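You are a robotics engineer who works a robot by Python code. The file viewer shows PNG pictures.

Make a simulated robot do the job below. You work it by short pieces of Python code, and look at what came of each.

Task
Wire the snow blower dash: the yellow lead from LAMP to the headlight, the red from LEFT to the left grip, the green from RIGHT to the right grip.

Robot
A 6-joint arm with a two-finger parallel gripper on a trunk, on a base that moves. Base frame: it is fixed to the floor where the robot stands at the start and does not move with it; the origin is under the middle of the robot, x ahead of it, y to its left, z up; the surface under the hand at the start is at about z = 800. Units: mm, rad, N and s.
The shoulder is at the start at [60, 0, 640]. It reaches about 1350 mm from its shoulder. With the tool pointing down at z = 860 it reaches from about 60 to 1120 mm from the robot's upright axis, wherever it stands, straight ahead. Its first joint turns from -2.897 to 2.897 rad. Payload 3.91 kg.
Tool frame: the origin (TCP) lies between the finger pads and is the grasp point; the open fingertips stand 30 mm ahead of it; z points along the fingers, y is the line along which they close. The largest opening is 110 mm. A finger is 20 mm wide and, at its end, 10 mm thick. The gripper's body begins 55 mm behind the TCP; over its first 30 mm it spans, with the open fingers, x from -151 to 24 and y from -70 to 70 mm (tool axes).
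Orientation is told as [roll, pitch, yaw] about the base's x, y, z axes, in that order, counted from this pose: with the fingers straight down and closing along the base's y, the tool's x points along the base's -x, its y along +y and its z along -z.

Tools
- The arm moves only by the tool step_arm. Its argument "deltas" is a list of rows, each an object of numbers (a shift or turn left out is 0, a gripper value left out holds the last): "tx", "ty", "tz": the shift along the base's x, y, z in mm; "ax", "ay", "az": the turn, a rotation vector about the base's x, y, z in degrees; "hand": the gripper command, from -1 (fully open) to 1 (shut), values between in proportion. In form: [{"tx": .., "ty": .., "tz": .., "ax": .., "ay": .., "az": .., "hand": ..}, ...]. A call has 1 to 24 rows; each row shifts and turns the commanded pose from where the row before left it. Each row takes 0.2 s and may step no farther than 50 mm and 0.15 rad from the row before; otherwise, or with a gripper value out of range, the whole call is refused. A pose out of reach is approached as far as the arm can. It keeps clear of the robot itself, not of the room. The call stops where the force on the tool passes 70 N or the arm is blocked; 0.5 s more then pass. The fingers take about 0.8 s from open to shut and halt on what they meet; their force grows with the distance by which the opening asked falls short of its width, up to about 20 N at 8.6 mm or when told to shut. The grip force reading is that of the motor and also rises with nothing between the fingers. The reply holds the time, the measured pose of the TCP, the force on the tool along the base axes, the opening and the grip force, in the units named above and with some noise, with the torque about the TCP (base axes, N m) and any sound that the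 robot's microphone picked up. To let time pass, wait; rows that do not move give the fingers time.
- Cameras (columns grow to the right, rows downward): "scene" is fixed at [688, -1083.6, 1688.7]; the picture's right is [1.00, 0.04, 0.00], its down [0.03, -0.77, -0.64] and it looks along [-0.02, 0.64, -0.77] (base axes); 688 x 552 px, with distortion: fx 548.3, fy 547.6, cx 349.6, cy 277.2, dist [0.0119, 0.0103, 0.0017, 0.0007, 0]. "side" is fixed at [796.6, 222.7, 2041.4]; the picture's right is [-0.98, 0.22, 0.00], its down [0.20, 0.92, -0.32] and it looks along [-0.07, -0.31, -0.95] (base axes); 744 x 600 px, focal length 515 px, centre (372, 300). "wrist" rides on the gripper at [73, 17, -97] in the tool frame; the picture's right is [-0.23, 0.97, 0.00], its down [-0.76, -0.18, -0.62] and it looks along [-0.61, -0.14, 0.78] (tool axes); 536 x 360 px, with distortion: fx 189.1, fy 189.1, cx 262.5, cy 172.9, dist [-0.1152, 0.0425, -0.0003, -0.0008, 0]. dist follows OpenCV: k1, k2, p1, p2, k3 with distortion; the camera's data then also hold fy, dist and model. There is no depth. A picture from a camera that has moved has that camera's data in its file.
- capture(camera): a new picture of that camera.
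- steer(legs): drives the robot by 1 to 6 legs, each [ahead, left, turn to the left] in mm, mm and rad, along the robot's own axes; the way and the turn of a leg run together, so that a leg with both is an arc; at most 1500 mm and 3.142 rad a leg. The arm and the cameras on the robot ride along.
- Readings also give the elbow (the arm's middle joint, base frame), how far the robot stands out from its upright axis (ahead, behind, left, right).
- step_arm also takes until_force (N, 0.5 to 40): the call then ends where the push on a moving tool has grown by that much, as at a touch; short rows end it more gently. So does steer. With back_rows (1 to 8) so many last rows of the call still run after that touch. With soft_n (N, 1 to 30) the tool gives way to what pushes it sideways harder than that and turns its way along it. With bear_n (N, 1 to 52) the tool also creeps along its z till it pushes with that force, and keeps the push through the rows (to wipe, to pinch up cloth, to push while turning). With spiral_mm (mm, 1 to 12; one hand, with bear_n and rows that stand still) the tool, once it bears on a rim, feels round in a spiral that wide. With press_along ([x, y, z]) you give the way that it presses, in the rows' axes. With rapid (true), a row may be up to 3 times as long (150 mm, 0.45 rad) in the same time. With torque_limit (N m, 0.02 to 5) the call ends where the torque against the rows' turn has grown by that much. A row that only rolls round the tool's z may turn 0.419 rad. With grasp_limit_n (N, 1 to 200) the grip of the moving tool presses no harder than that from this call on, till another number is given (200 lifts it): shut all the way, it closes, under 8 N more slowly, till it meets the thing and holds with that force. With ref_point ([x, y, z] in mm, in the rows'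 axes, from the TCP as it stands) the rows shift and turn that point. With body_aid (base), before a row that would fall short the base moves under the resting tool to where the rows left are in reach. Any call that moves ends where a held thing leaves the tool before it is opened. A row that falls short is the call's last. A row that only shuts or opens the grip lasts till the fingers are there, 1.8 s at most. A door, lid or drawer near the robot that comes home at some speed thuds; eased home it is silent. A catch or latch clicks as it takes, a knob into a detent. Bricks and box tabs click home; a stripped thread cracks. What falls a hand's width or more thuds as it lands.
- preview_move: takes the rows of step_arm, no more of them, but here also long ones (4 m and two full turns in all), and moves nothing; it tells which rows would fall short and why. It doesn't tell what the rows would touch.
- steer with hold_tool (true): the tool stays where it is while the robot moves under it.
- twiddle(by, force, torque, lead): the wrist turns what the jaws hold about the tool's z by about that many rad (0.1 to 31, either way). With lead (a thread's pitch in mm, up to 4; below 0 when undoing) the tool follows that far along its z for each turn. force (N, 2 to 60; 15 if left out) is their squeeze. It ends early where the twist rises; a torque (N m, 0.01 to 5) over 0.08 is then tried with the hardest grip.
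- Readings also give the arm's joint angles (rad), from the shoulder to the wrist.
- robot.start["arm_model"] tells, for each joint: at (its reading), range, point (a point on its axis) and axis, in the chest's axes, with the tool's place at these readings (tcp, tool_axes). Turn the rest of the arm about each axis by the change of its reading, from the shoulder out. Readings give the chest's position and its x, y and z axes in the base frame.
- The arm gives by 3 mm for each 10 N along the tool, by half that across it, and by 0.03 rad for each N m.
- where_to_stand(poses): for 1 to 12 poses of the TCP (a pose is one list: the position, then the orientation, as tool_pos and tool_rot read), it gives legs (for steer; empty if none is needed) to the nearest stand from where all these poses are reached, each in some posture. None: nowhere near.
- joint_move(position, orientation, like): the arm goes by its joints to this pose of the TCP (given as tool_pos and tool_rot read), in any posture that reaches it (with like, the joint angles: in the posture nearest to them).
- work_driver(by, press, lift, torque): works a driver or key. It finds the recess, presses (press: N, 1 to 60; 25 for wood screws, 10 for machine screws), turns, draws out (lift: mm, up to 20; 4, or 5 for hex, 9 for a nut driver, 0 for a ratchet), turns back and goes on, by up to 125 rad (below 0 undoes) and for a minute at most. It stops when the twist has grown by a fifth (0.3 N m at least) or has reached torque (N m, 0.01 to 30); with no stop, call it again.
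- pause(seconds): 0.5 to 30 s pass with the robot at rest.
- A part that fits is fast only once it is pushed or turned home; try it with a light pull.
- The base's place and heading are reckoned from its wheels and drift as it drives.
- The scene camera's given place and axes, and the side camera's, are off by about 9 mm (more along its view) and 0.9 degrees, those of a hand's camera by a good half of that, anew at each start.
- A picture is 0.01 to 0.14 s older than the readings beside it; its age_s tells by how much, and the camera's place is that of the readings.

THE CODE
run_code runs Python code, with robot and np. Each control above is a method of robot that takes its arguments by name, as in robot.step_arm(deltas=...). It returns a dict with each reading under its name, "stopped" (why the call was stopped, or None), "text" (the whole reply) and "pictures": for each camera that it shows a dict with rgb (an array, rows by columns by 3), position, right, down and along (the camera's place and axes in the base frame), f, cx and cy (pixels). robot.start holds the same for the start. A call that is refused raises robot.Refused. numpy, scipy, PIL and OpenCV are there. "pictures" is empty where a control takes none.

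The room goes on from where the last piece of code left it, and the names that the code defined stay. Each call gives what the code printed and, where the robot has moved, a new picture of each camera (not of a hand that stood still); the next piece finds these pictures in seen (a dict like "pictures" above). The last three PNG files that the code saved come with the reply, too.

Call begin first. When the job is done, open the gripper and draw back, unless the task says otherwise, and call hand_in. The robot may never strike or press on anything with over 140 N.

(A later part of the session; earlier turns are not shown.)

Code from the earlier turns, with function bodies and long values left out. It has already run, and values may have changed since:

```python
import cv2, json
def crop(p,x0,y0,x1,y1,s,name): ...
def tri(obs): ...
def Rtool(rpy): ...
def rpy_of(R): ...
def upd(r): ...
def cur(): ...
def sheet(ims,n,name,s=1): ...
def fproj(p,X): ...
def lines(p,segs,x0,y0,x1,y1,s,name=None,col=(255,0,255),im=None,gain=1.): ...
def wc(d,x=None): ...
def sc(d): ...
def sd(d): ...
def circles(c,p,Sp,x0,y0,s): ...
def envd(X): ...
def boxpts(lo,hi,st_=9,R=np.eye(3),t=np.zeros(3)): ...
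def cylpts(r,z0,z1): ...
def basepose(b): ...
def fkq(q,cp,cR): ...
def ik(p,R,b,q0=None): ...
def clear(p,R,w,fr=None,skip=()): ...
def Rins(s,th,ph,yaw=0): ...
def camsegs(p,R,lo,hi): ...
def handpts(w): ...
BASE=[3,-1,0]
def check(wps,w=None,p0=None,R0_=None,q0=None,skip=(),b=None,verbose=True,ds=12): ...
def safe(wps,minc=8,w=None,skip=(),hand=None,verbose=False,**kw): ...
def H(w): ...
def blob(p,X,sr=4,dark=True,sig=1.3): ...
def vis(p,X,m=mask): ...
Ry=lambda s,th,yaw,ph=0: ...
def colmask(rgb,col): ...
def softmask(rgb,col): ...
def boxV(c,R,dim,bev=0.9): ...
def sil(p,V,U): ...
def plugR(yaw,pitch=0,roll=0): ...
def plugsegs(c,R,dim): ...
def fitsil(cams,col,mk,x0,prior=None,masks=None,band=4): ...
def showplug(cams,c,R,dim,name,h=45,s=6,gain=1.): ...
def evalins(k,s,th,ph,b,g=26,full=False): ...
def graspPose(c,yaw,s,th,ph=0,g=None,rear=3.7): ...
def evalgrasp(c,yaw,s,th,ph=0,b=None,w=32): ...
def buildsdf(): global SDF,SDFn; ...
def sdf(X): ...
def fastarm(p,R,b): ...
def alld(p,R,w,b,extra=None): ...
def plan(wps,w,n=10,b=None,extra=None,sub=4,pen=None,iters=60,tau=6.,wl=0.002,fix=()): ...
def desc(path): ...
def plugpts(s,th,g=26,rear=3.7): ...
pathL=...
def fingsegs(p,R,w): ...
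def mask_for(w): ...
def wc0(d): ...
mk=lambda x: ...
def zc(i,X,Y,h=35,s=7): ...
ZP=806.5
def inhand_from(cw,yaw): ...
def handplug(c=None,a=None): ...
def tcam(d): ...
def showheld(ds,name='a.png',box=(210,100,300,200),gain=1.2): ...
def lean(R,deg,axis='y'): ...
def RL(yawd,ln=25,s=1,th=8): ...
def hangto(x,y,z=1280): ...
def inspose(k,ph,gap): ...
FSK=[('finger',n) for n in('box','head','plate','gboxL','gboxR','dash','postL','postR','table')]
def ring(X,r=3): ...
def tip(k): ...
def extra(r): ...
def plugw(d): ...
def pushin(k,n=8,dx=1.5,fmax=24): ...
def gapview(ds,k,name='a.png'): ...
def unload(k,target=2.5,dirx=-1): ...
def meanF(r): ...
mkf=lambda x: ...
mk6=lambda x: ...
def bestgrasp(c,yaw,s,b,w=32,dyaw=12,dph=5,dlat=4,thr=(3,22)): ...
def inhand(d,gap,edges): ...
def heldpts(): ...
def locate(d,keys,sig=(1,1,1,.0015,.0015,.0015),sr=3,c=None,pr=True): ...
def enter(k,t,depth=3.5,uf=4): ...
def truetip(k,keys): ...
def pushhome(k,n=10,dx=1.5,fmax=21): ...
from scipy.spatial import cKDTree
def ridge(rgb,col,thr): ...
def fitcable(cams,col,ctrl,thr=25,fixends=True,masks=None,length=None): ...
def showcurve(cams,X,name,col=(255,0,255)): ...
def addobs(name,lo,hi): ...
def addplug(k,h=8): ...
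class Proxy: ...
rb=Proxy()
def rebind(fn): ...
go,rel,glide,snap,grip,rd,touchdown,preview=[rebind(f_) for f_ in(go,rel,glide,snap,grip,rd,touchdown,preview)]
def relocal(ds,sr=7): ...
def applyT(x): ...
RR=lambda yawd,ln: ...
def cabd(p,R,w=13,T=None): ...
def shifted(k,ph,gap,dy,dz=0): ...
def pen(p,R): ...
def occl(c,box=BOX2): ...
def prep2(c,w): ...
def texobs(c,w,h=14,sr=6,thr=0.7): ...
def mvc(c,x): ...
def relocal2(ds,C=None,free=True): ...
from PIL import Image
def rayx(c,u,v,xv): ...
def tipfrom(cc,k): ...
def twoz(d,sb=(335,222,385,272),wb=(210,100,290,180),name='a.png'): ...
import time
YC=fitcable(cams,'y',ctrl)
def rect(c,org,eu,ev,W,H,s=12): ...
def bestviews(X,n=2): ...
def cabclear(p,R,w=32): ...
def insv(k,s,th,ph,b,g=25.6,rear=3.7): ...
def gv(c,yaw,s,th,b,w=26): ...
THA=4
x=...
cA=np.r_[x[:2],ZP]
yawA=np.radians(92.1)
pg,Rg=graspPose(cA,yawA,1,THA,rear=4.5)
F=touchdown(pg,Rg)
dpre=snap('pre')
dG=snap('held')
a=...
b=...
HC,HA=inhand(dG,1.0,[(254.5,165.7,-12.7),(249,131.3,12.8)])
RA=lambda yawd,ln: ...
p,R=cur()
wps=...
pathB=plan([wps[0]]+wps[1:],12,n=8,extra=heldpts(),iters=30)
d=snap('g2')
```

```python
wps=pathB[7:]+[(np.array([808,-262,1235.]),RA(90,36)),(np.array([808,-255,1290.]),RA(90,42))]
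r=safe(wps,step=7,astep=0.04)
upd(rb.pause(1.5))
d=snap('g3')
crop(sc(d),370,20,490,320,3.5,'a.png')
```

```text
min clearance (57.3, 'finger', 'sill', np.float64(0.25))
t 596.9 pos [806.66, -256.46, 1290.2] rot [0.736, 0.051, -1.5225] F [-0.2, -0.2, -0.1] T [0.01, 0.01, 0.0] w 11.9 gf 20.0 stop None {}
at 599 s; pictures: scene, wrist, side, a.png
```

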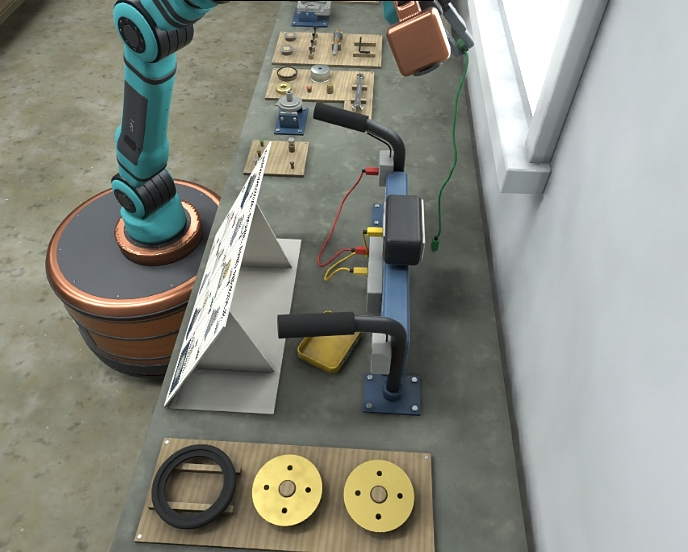

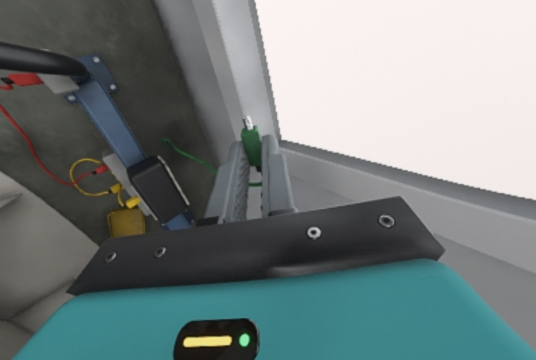

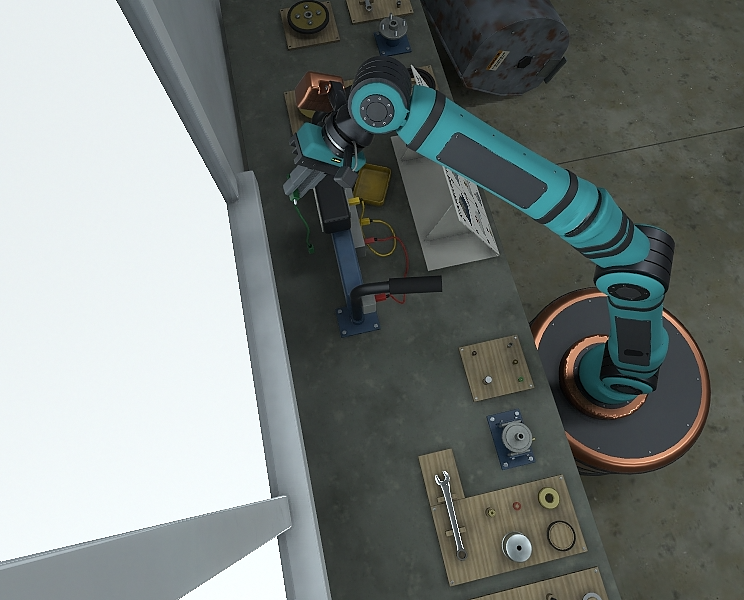

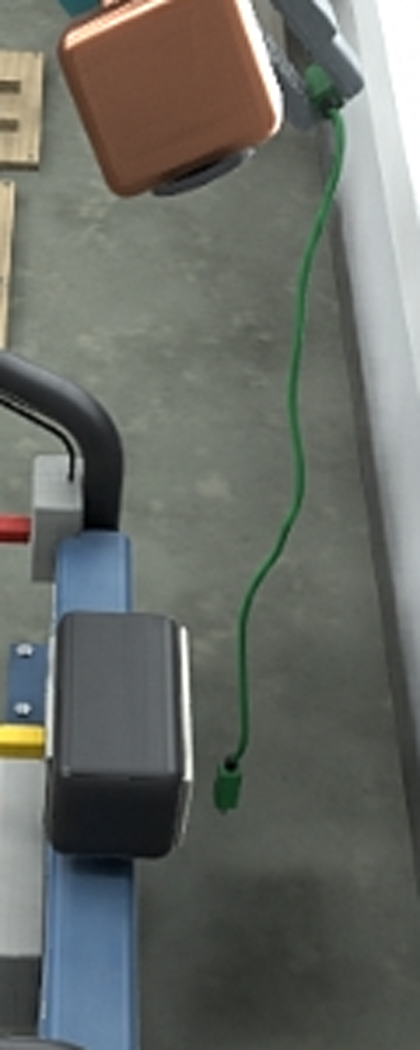

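```python
def hangB(d,guess,col='g',show='a.png',h=18):
    cams=[sc(d),sd(d),wc(d)]; o=[]
    for c in cams:
        u,v=np.round(fproj(c,np.array(guess,float))).astype(int)
        u=int(np.clip(u,h,c['rgb'].shape[1]-h)); v=int(np.clip(v,h,c['rgb'].shape[0]-h))
        print('origin',u-h,v-h,'scale 14')
        o.append(lines(c,[],u-h,v-h,u+h,v+h,14,gain=1.6))
    sheet(o,3,show)
X,e=tri([(sc(d),435,244.5),(sd(d),310.5,250),(wc(d),166,142)]); print(X,e)
hangB(d,X)
```

```text
[ 824.669 -316.789  893.469] [1.1, 3.5, 3.9]
origin 417 227 scale 14
origin 292 231 scale 14
origin 148 122 scale 14
at 599 s; pictures: a.png
```

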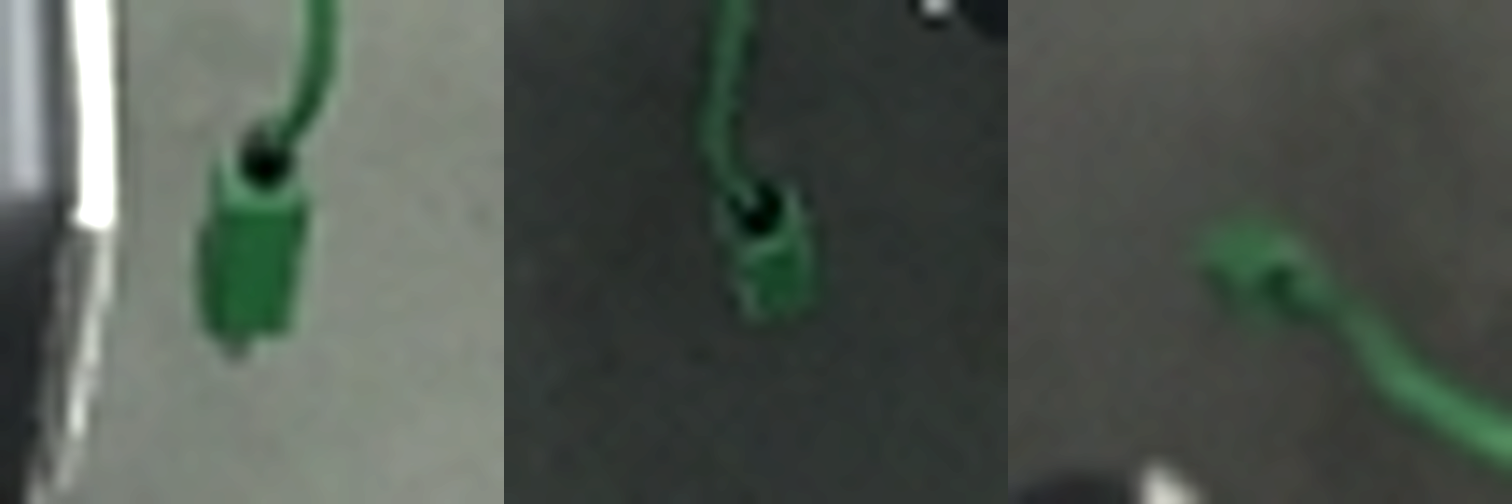

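```python
wps=[(np.array([808,-215,1345.]),RA(90,46)),(np.array([808,-180,1415.]),RA(90,52)),(np.array([740,-175,1415.]),RA(90,52)),(np.array([612,-150,1415.]),RA(90,52))]
print(check(wps)); print(preview(wps))
r=safe(wps[:2],step=9,astep=0.04)
upd(rb.pause(1.0))
d=snap('g4')
p,R=cur(); hangB(d,p+[18,-60,-397])
```

```text
leg 0 [ 808. -215. 1345.] (92.3, 'finger', 'frame', np.float64(1.0)) q [0.51 0.37 0.   0.68 0.42 1.39 1.13]
leg 1 [ 808. -180. 1415.] (91.4, 'finger', 'frame', np.float64(1.0)) q [0.47 0.42 0.   0.48 0.42 1.43 1.2 ]
leg 2 [ 740. -175. 1415.] (102.8, 'finger', 'frame', np.float64(0.17)) q [0.51 0.24 0.   0.76 0.46 1.35 1.13]
leg 3 [ 612. -150. 1415.] (170.3, 'arm', 'table', np.float64(0.09)) q [ 0.59 -0.01  0.    1.07  0.52  1.33  1.04]
(91.4, 'finger', 'frame', np.float64(1.0))
every row is in reach
None
min clearance (91.4, 'finger', 'frame', np.float64(1.0))
t 603.5 pos [806.32, -179.06, 1415.3] rot [0.908, 0.036, -1.5185] F [0.9, -0.9, -0.2] T [-0.02, -0.04, -0.01] w 11.9 gf 19.9 stop None {}
origin 423 153 scale 14
origin 293 239 scale 14
origin 119 135 scale 14
at 605 s; pictures: scene, wrist, side, a.png
```

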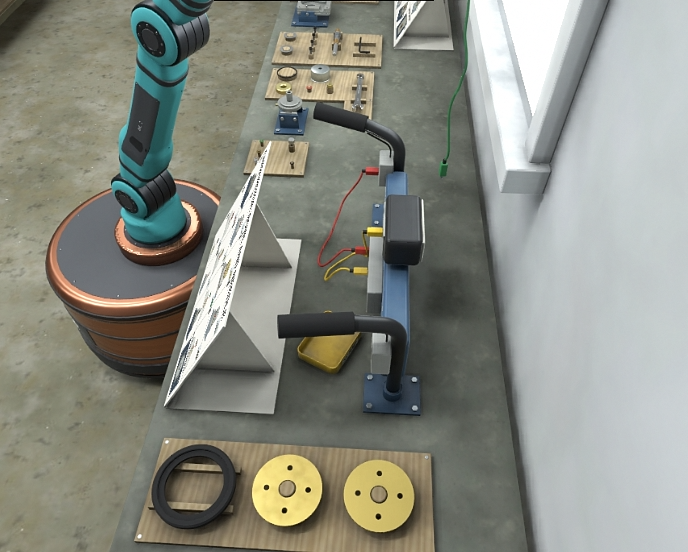

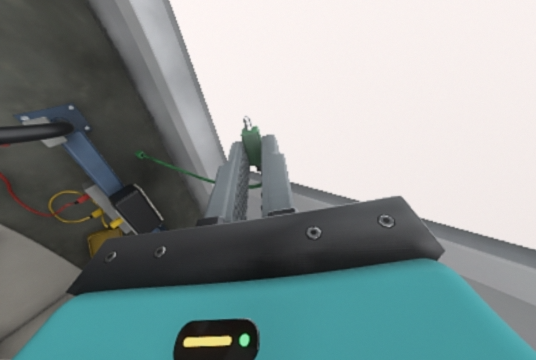

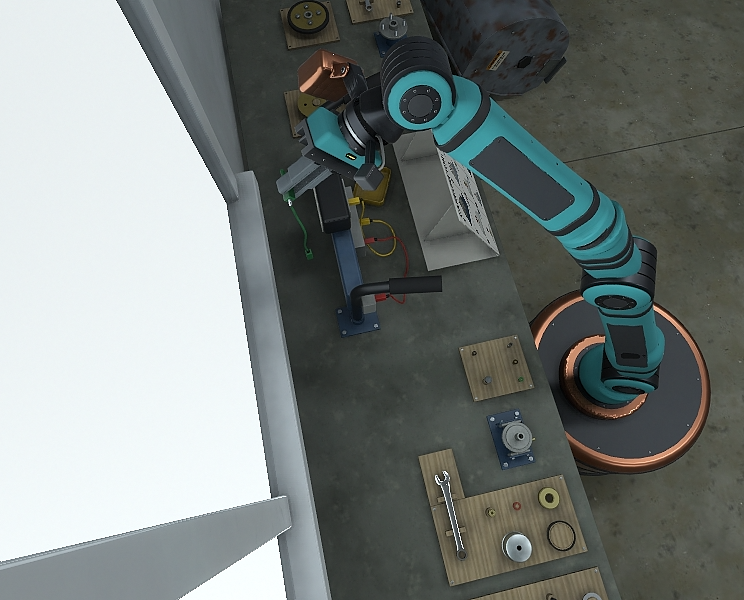

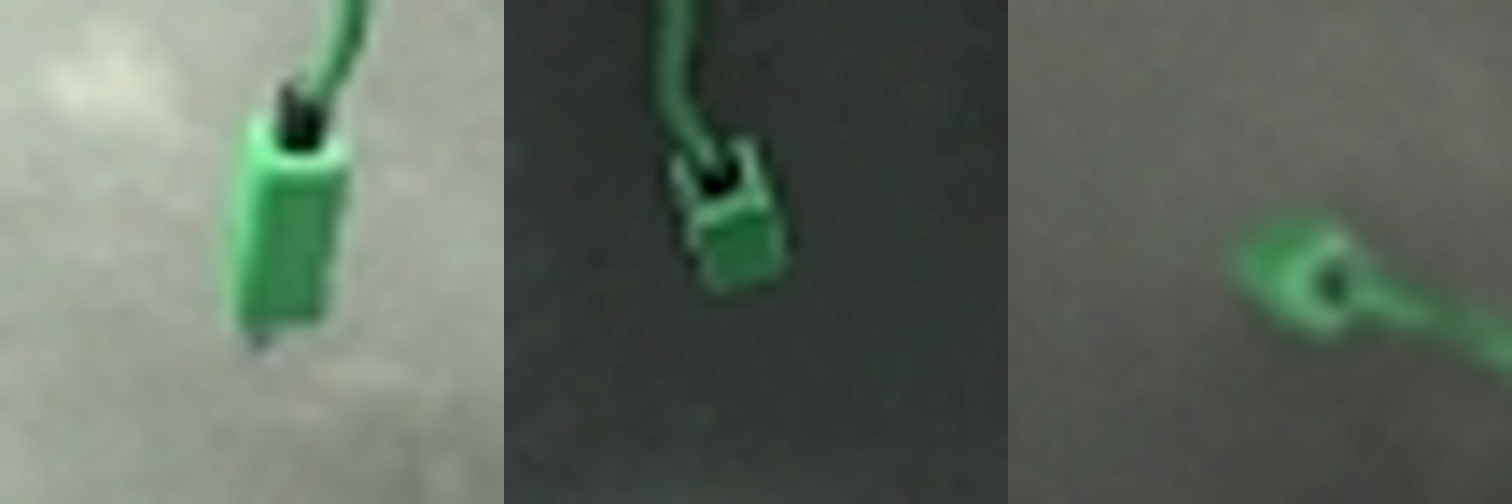

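```python
def findB(d,guess,h=20,use=('sc','sd','wc')):
    ob=[]
    for nm,c in(('sc',sc(d)),('sd',sd(d)),('wc',wc(d))):
        if nm not in use: continue
        u,v=np.round(fproj(c,np.array(guess,float))).astype(int)
        if not(h<u<c['rgb'].shape[1]-h and h<v<c['rgb'].shape[0]-h): continue
        m=softmask(c['rgb'],'g')[v-h:v+h+1,u-h:u+h+1]
        mm=cv2.morphologyEx((m>0.5).astype(np.uint8),cv2.MORPH_OPEN,np.ones((4,4),np.uint8) if nm!='wc' else np.ones((5,5),np.uint8))
        if mm.sum()<12: continue
        yy,xx=np.nonzero(mm); off=0.5 if nm!='wc' else 0
        ob.append((c,u-h+xx.mean()-off,v-h+yy.mean()-off))
    if len(ob)<2: print('seen in',len(ob)); return None
    X,e=tri(ob); print('B',X.round(1),e); return X
B=findB(d,p+[18,-60,-397]); print(B-p)
wps=[(np.array([740,-175,1415.]),RA(90,52)),(np.array([612,-160,1415.]),RA(90,50))]
r=safe(wps,step=9,astep=0.04)
upd(rb.pause(1.0))
wps=[(np.array([616,-155,1350.]),RA(90,42)),(np.array([620,-152,1285.]),RA(90,32))]
r=safe(wps,step=8,astep=0.03)
upd(rb.pause(2.0))
d=snap('g5')
p,R=cur(); B=findB(d,p+[15,-60,-399]); hangB(d,p+[15,-60,-399],h=25)
```

```text
B [ 827.2 -240.6 1027.4] [1.9, 2.5, 2.0]
[  20.522  -61.206 -387.409]
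min clearance (103.8, 'finger', 'frame', np.float64(0.17))
t 611.1 pos [612.47, -160.41, 1416.9] rot [0.876, 0.045, -1.5085] F [-0.4, 0.3, -0.4] T [-0.01, -0.01, 0.0] w 11.9 gf 19.8 stop None {}
min clearance (187.1, 'finger', 'gripL', np.float64(1.0))
t 617.6 pos [620.83, -152.88, 1285.4] rot [0.563, 0.055, -1.5325] F [-0.4, 0.1, 0.7] T [0.02, -0.01, -0.02] w 11.9 gf 19.8 stop None {}
B [ 635.7 -218.6  891.9] [0.2, 8.4, 8.3]
origin 318 183 scale 14
origin 371 248 scale 14
origin 165 103 scale 14
at 620 s; pictures: scene, wrist, side
```

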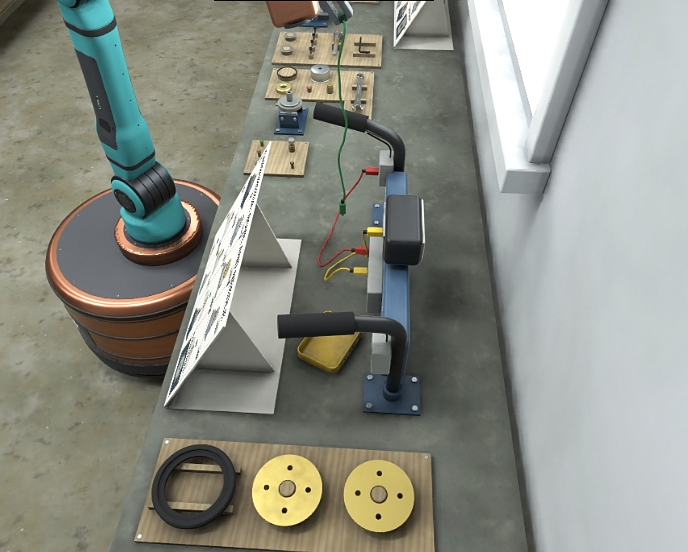

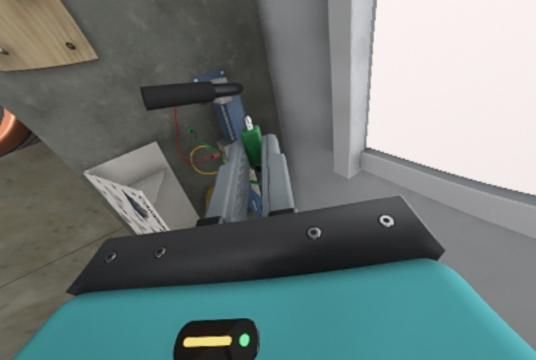

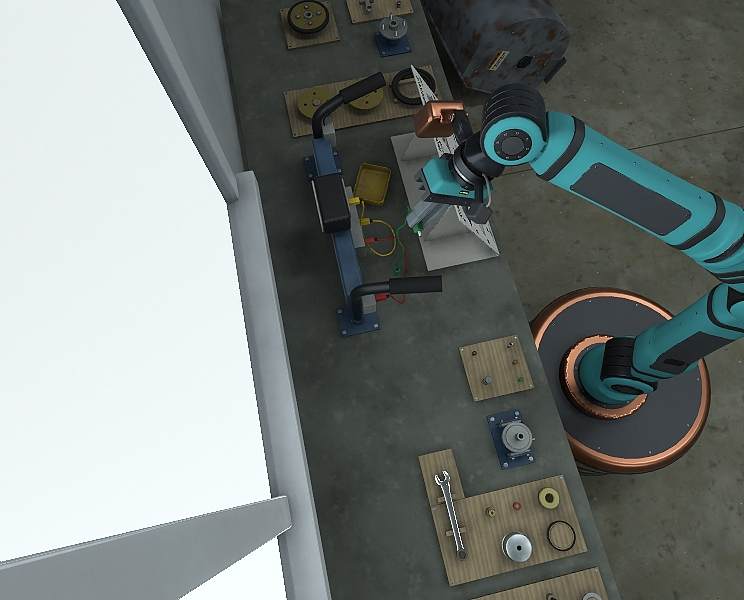

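```python
upd(rb.pause(8))
Bs=[]
for i in range(4):
    d=snap('g6'); Bs.append(findB(d,p+[15,-62,-395]))
print(np.mean([b for b in Bs if b is not None],0))
hangB(d,p+[15,-62,-395],h=18)
```

```text
B [ 633.6 -213.6  886.9] [1.8, 2.0, 1.5]
B [ 633.9 -213.8  887.2] [1.5, 2.4, 1.7]
B [ 634.1 -213.4  887. ] [1.3, 2.3, 1.3]
B [ 634.2 -214.1  887.5] [1.2, 2.9, 2.1]
[ 633.918 -213.712  887.17 ]
origin 325 189 scale 14
origin 378 253 scale 14
origin 173 111 scale 14
at 630 s; pictures: scene, wrist, side, a.png
```

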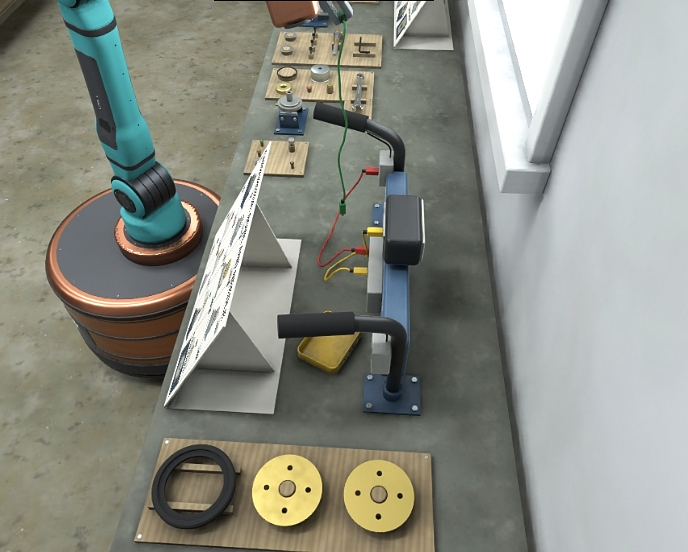

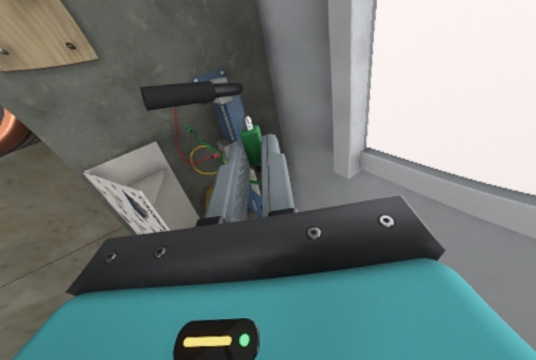

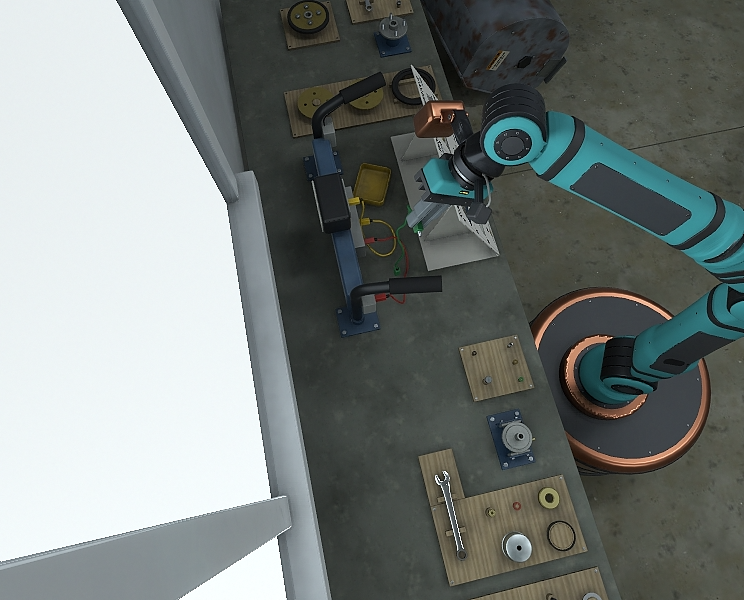

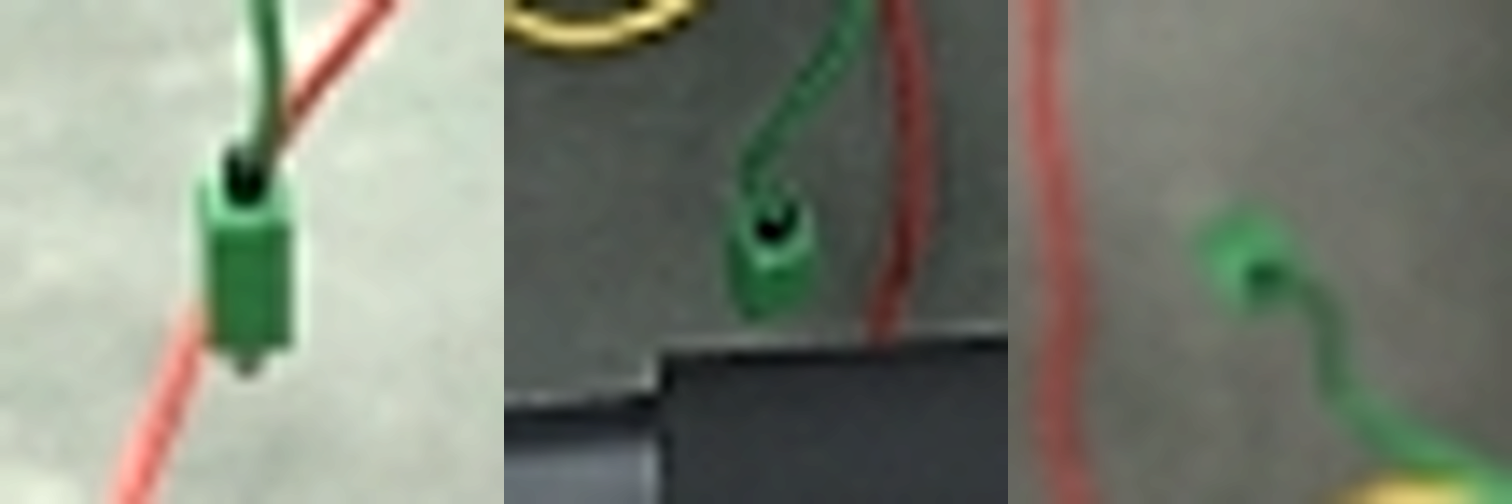

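```python
B=np.mean([b for b in Bs if b is not None],0)
rel(dx=631-B[0],dy=-190-B[1],dz=-25,n=14,still=0)
rel(dz=(805+23.3)-(B[2]-25),n=10,still=3)
upd(rb.pause(4))
p,R=cur(); d=snap('g7'); B=findB(d,[631,-190,828]); hangB(d,[631,-190,828],h=18)
```

```text
t 633.3 pos [616.33, -128.84, 1260.1] rot [0.563, 0.055, -1.5325] F [0.3, -0.7, -0.6] T [0.02, 0.03, 0.02] w 11.9 gf 19.5 stop None {}
t 636.2 pos [617.03, -128.85, 1226.3] rot [0.563, 0.055, -1.5325] F [-0.5, -0.4, -0.8] T [0.01, 0.01, 0.02] w 11.9 gf 19.2 stop None {}
B [ 631.3 -191.7  830.9] [1.0, 1.0]
origin 324 202 scale 14
origin 381 271 scale 14
origin 172 111 scale 14
at 641 s; pictures: scene, wrist, side, a.png
```

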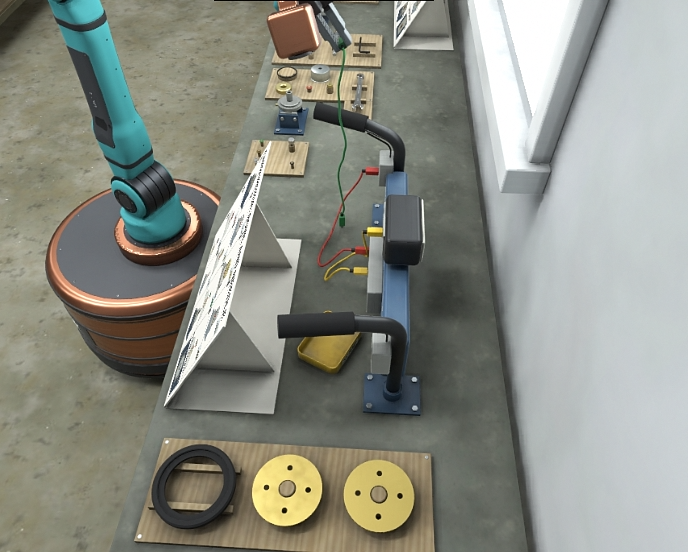

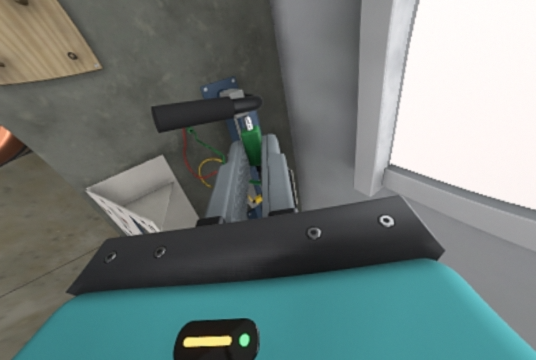

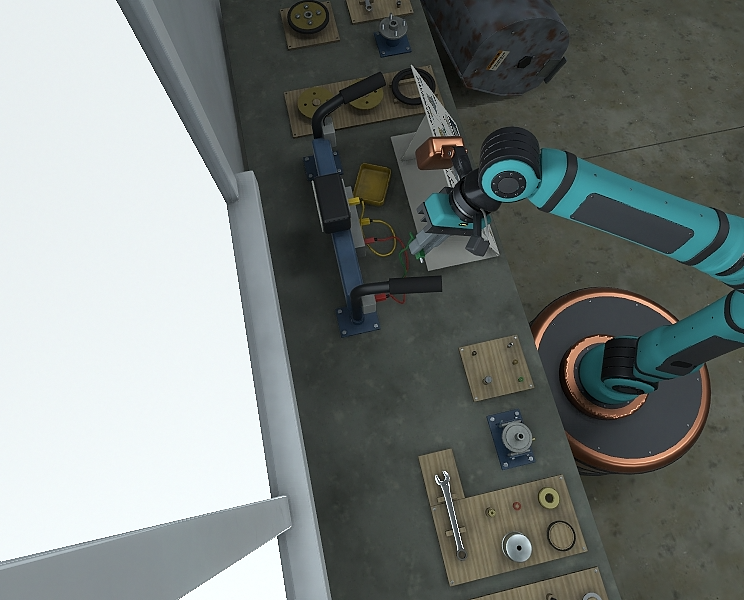

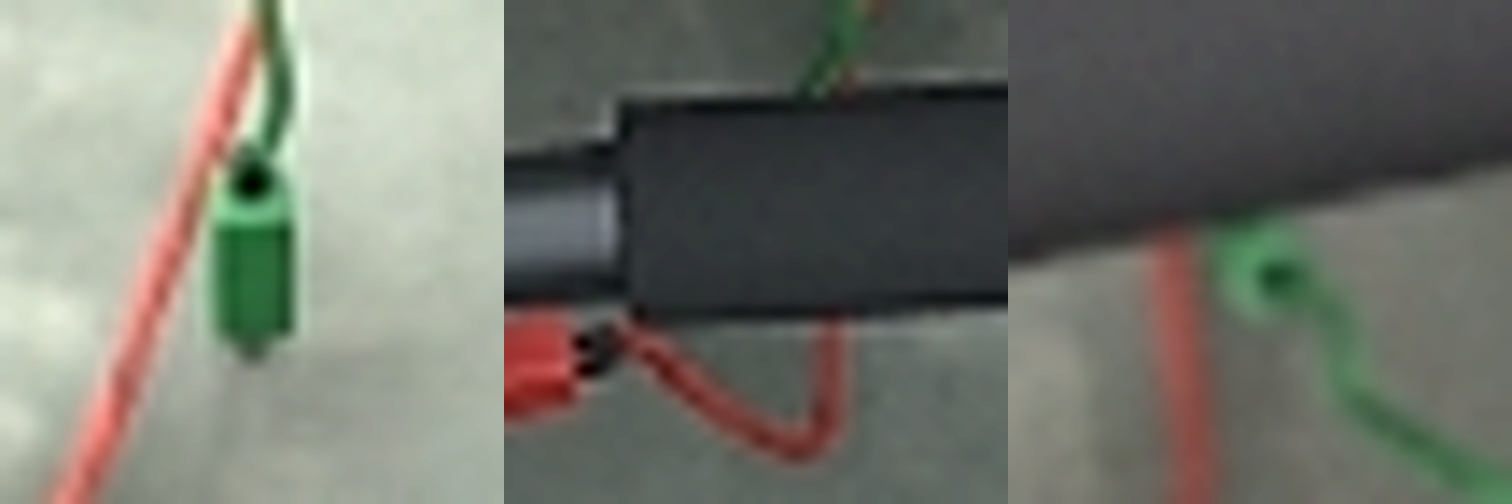

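```python
rel(dx=-2,dy=-18,dz=-7,n=10)
rel(dx=4,dy=-22,dz=-8,n=10,still=3)
d=snap('g8'); B=findB(d,[631,-215,820]); hangB(d,[631,-215,820],h=18)
```

```text
t 643.5 pos [615.88, -147.44, 1220.4] rot [0.563, 0.055, -1.5325] F [-0.4, -0.8, 0.0] T [-0.01, 0.02, 0.0] w 11.9 gf 20.2 stop None {}
t 646.1 pos [619.69, -169.97, 1212.9] rot [0.563, 0.055, -1.5325] F [-0.4, 0.4, -0.8] T [0.0, 0.01, -0.01] w 11.9 gf 19.5 stop None {}
B [ 631.  -210.2  823.7] [0.3, 0.3]
origin 323 213 scale 14
origin 378 263 scale 14
origin 169 106 scale 14
at 647 s; pictures: scene, wrist, side, a.png
```

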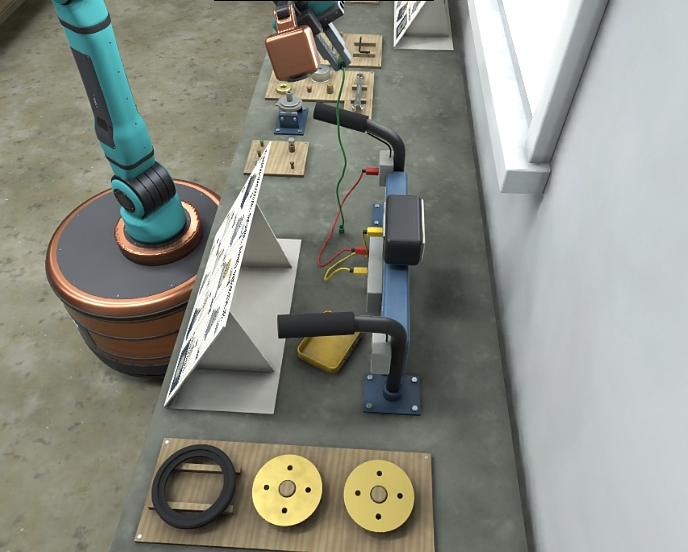

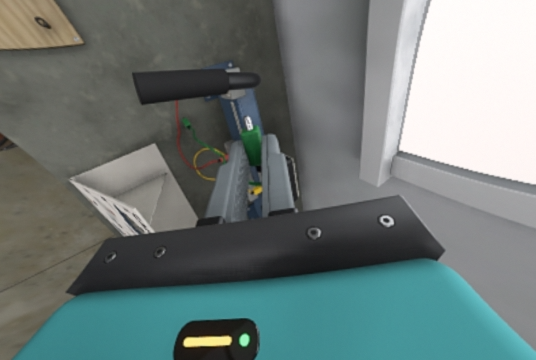

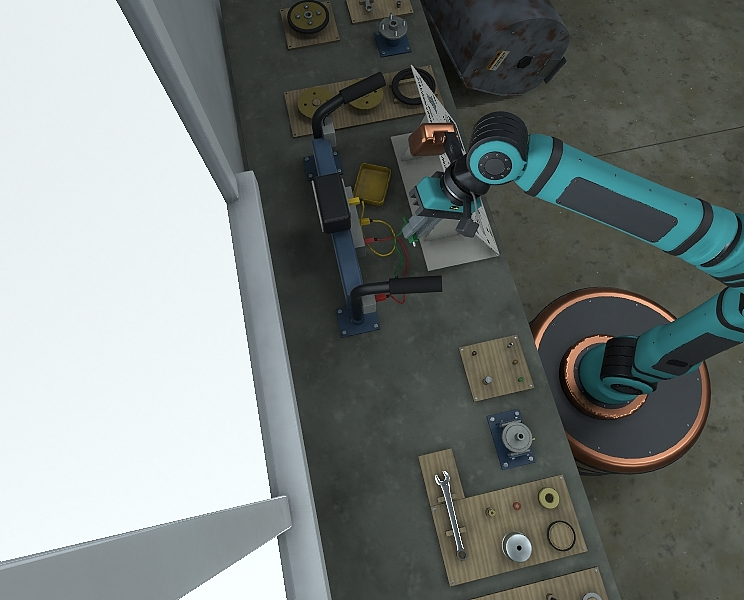

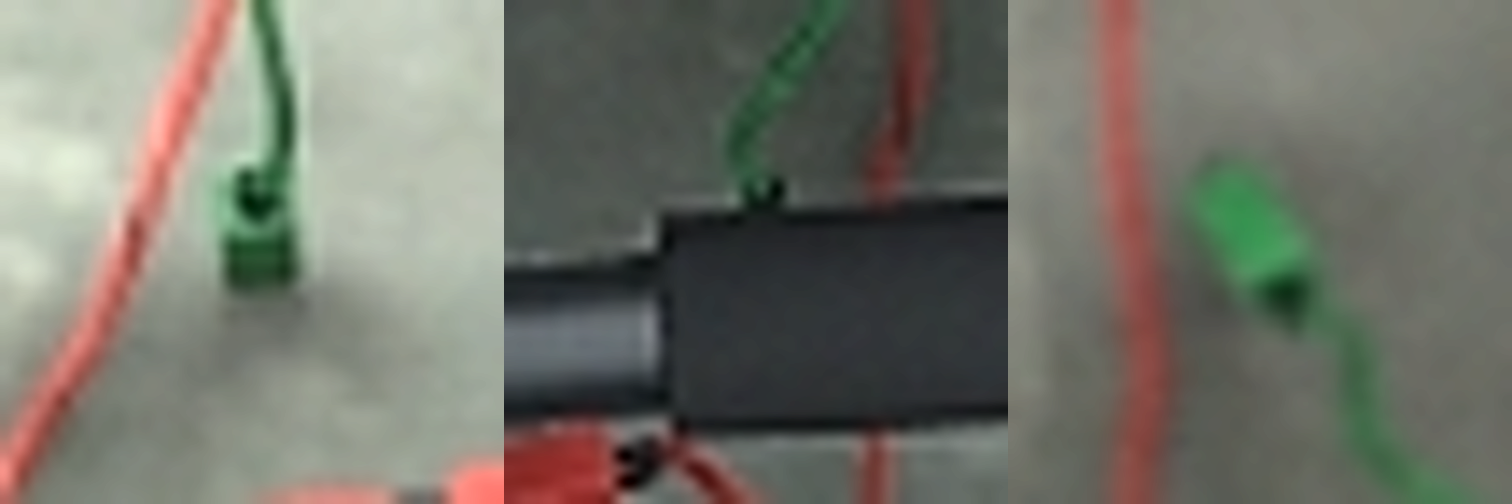

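```python
rel(dx=14,dy=-14,dz=-16,n=10)
rel(dx=6,dy=-10,dz=-24,n=10,still=3)
d=snap('g9'); B=findB(d,[633,-222,808]); hangB(d,[633,-222,808],h=18)
```

```text
t 648.9 pos [633.38, -182.39, 1194.6] rot [0.563, 0.055, -1.5325] F [-0.3, -0.1, -1.1] T [0.03, 0.0, -0.01] w 11.9 gf 20.0 stop None {}
t 651.7 pos [639.19, -193.54, 1171.0] rot [0.563, 0.055, -1.5325] F [-0.6, 1.0, -0.6] T [-0.01, 0.03, -0.01] w 11.9 gf 20.0 stop None {}
B [ 633.9 -226.4  811.4] [0.8, 0.8]
origin 324 219 scale 14
origin 377 262 scale 14
origin 160 104 scale 14
at 652 s; pictures: scene, wrist, side, a.png
```

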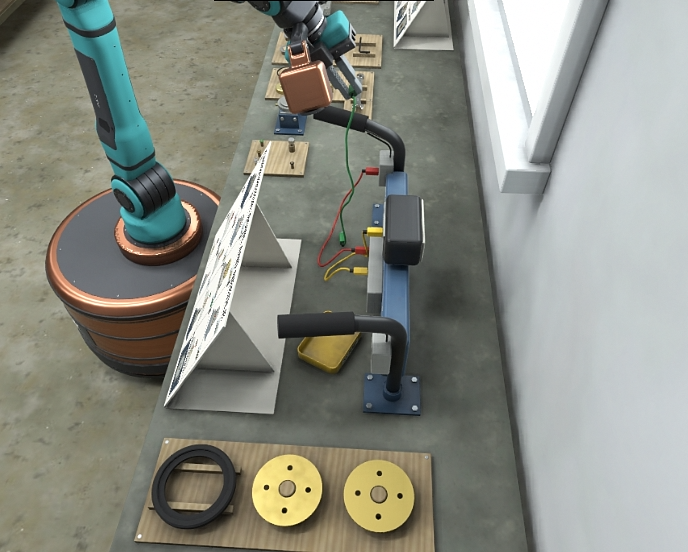

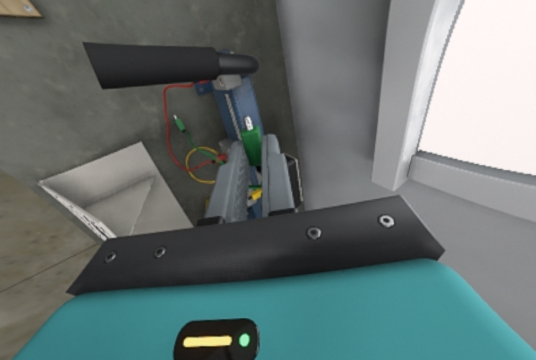

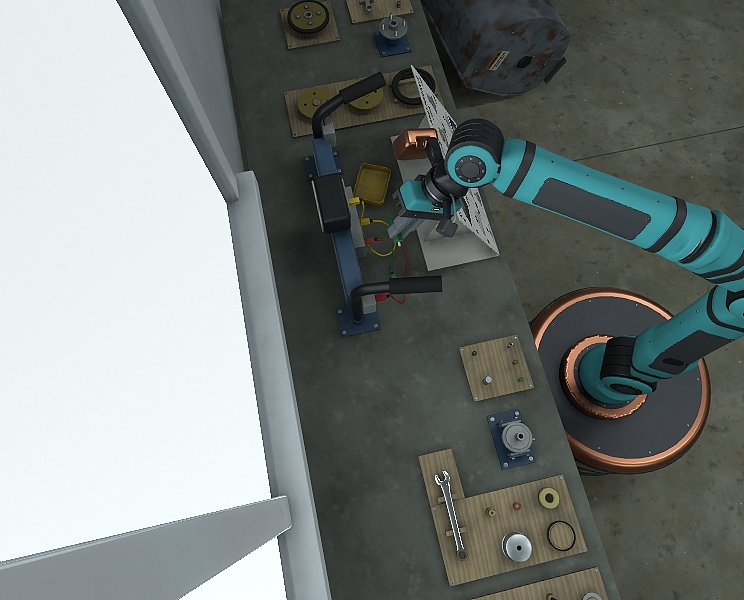

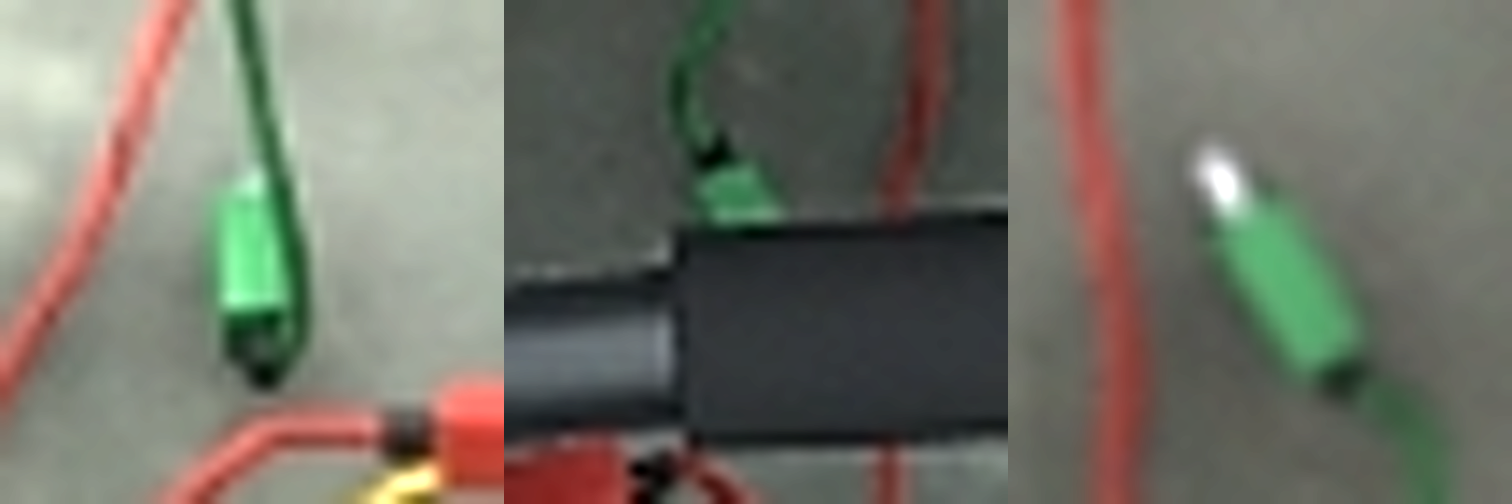

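```python
for w in pathL: print(w[0].round(0),rpy_of(w[1]).round(2))
x,e=fitsil([wc(d)],'g',mkf,[634,-224,np.radians(103)],masks=[mask_for(12)]); print(x[:2],np.degrees(x[2]),e); cB=np.r_[x[:2],ZP]; yawB=x[2]
for ph in (11,14,17,20,23):
    for gap in (-10,5):
        w=inspose('RIGHT',ph,gap); q,ok,fr=ik(*w,BASE,np.array([0.78,0.47,0,1.29,0.26,1.54,2.34]))
        print(ph,gap,ok,clear(*w,12.5 if gap>0 else 20,fr,skip=FSK)[:4],round(cabclear(*w,13),1))
```

```text
[ 615. -330. 1100.] [ 0.    0.14 -1.74]
[ 619. -344. 1063.] [-0.04  0.18 -1.77]
[ 623. -360. 1027.] [-0.07  0.25 -1.81]
[ 627. -380.  995.] [-0.1   0.34 -1.91]
[ 628. -403.  972.] [-0.14  0.41 -2.07]
[ 641. -426.  952.] [-0.23  0.44 -2.26]
[ 647. -441.  934.] [-0.33  0.41 -2.53]
[ 649. -434.  907.] [-0.44  0.24 -2.81]
[ 659. -385.  891.] [-0.51  0.12  3.07]
[ 633.391 -227.823] 94.6378003523294 0.08328940882730078
11 -10 True [(7.0, 'body', 'plugHEAD'), (21.4, 'body', 'head'), (22.1, 'cam', 'head'), (23.2, 'arm', 'poster')] 12.8
11 5 True [(7.3, 'body', 'plugHEAD'), (21.7, 'arm', 'poster'), (22.3, 'cam', 'head'), (22.3, 'copper', 'poster')] 13.6
14 -10 True [(11.6, 'body', 'plugHEAD'), (20.2, 'arm', 'poster'), (24.1, 'body', 'plate'), (24.6, 'body', 'head')] 18.1
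14 5 True [(11.8, 'body', 'plugHEAD'), (18.9, 'arm', 'poster'), (22.1, 'copper', 'poster'), (29.1, 'cam', 'dash')] 18.5
17 -10 True [(16.4, 'body', 'plugHEAD'), (16.9, 'arm', 'poster'), (23.7, 'body', 'plate'), (25.2, 'finger', 'plugLAMP')] 22.6
17 5 True [(15.6, 'arm', 'poster'), (16.4, 'body', 'plugHEAD'), (22.0, 'copper', 'poster'), (25.8, 'cam', 'dash')] 22.9
20 -10 True [(13.2, 'arm', 'poster'), (20.4, 'body', 'plugHEAD'), (22.3, 'cam', 'dash'), (23.6, 'body', 'plate')] 27.4
20 5 True [(12.1, 'arm', 'poster'), (20.4, 'body', 'plugHEAD'), (22.1, 'copper', 'poster'), (22.3, 'cam', 'dash')] 27.5
23 -10 True [(9.2, 'arm', 'poster'), (18.4, 'cam', 'dash'), (23.5, 'body', 'plate'), (24.9, 'body', 'plugHEAD')] 31.5
23 5 True [(8.2, 'arm', 'poster'), (18.4, 'cam', 'dash'), (22.5, 'copper', 'poster'), (25.1, 'body', 'plugHEAD')] 31.7
at 652 s; pictures: none, as the robot has not moved
```

```python
p,R=cur()
E=inspose('RIGHT',17,6)
top=(np.array([620,-350,1110.]),Rtool([0,0.1,-1.74]))
init=[top,(np.array([625,-385,1040.]),Rtool([-0.04,0.2,-1.85])),(np.array([630,-420,985.]),Rtool([-0.1,0.3,-2.1])),(np.array([645,-455,945.]),Rtool([-0.2,0.3,-2.5])),(np.array([650,-455,915.]),Rtool([-0.28,0.2,-2.85])),E]
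print(E[0],rpy_of(E[1]))
YU=cKDTree(YC[:30])
def penc(p,R):
    X=handpts(12)[0][::3]@R.T+p; dd=YU.query(X)[0].min()-2.3
    return 0.5*np.exp(min((8-dd)/5,3))
t0=time.time()
pathN=plan(init,12,n=9,extra=heldpts(),pen=penc,iters=60); print(time.time()-t0)
print(check([(np.array([630,-280,1140.]),RA(88,18))]+pathN,skip=FSK))
tB=cB-21*np.array([np.cos(yawB),np.sin(yawB),0])
for w in pathN:
    tl=w[0]+w[1]@(HC-HA*21); print(tl.round(0),rpy_of(w[1]).round(2),'to B',np.linalg.norm(tl-tB).round(0),'cab',round(cabclear(*w,12),1))
```

```text
[ 655.661 -435.364  893.329] [-0.297  0.067  3.116]
32.91268348693848
leg 0 [ 630. -280. 1140.] (95.4, 'finger', 'gripL', np.float64(0.12)) q [0.66 0.14 0.   1.31 0.24 1.48 0.95]
leg 1 [ 620. -350. 1110.] (96.8, 'copper', 'poster', np.float64(1.0)) q [0.7  0.29 0.   1.14 0.09 1.76 1.07]
leg 2 [ 625. -367. 1076.] (63.1, 'copper', 'poster', np.float64(1.0)) q [0.73 0.33 0.   1.16 0.12 1.75 1.11]
leg 3 [ 628. -382. 1042.] (41.9, 'finger', 'plugHEAD', np.float64(1.0)) q [0.75 0.36 0.   1.18 0.16 1.74 1.16]
leg 4 [ 633. -395. 1006.] (27.0, 'finger', 'plugHEAD', np.float64(1.0)) q [0.77 0.4  0.   1.2  0.21 1.74 1.22]
leg 5 [ 634. -410.  972.] (24.1, 'copper', 'gripR', np.float64(0.75)) q [0.81 0.42 0.   1.24 0.32 1.71 1.32]
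leg 6 [ 642. -435.  950.] (29.0, 'body', 'head', np.float64(0.33)) q [0.83 0.48 0.   1.2  0.36 1.73 1.42]
leg 7 [ 646. -456.  935.] (27.7, 'copper', 'gus2', np.float64(1.0)) q [0.85 0.51 0.   1.17 0.35 1.72 1.57]
leg 8 [ 648. -465.  914.] (22.3, 'arm', 'poster', np.float64(1.0)) q [0.83 0.52 0.   1.18 0.26 1.68 1.77]
leg 9 [ 647. -453.  896.] (19.2, 'copper', 'poster', np.float64(0.8)) q [0.79 0.5  0.   1.23 0.14 1.63 2.01]
leg 10 [ 656. -435.  893.] (15.5, 'arm', 'poster', np.float64(1.0)) q [0.8  0.47 0.   1.3  0.26 1.54 2.35]
(15.5, 'arm', 'poster', np.float64(1.0))
[ 618. -362. 1084.] [ 0.    0.1  -1.74] to B 301.0 cab 108.3
[ 621. -378. 1050.] [-0.03  0.15 -1.81] to B 276.0 cab 75.9
[ 624. -391. 1015.] [-0.06  0.2  -1.88] to B 253.0 cab 46.3
[ 628. -401.  979.] [-0.11  0.27 -1.97] to B 230.0 cab 28.7
[ 628. -413.  945.] [-0.14  0.36 -2.13] to B 215.0 cab 42.3
[ 635. -435.  922.] [-0.21  0.4  -2.27] to B 219.0 cab 61.5
[ 637. -456.  907.] [-0.26  0.35 -2.44] to B 230.0 cab 69.7
[ 636. -464.  888.] [-0.28  0.2  -2.61] to B 230.0 cab 66.4
[ 632. -452.  872.] [-0.26  0.03 -2.8 ] to B 214.0 cab 41.3
[ 642. -428.  869.] [-0.3   0.07  3.12] to B 190.0 cab 23.1
at 652 s; pictures: none, as the robot has not moved
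```

```python
wps=[(np.array([630,-255,1163.]),RA(90,24)),(np.array([622,-310,1142.]),RA(86,10)),pathN[0],pathN[1],pathN[2]]
r=safe(wps,step=8,astep=0.04,skip=FSK)
d=snap('g10')
crop(sc(d),300,170,400,300,7,'a.png'); crop(wc(d),120,20,330,200,5,'b.png')
```

```text
min clearance (41.9, 'finger', 'plugHEAD', np.float64(1.0))
t 661.3 pos [628.09, -382.55, 1041.8] rot [-0.063, 0.199, -1.8775] F [-0.3, -0.3, 0.6] T [-0.01, 0.0, 0.02] w 11.9 gf 19.7 stop None {}
at 662 s; pictures: scene, wrist, side, a.png, b.png
```

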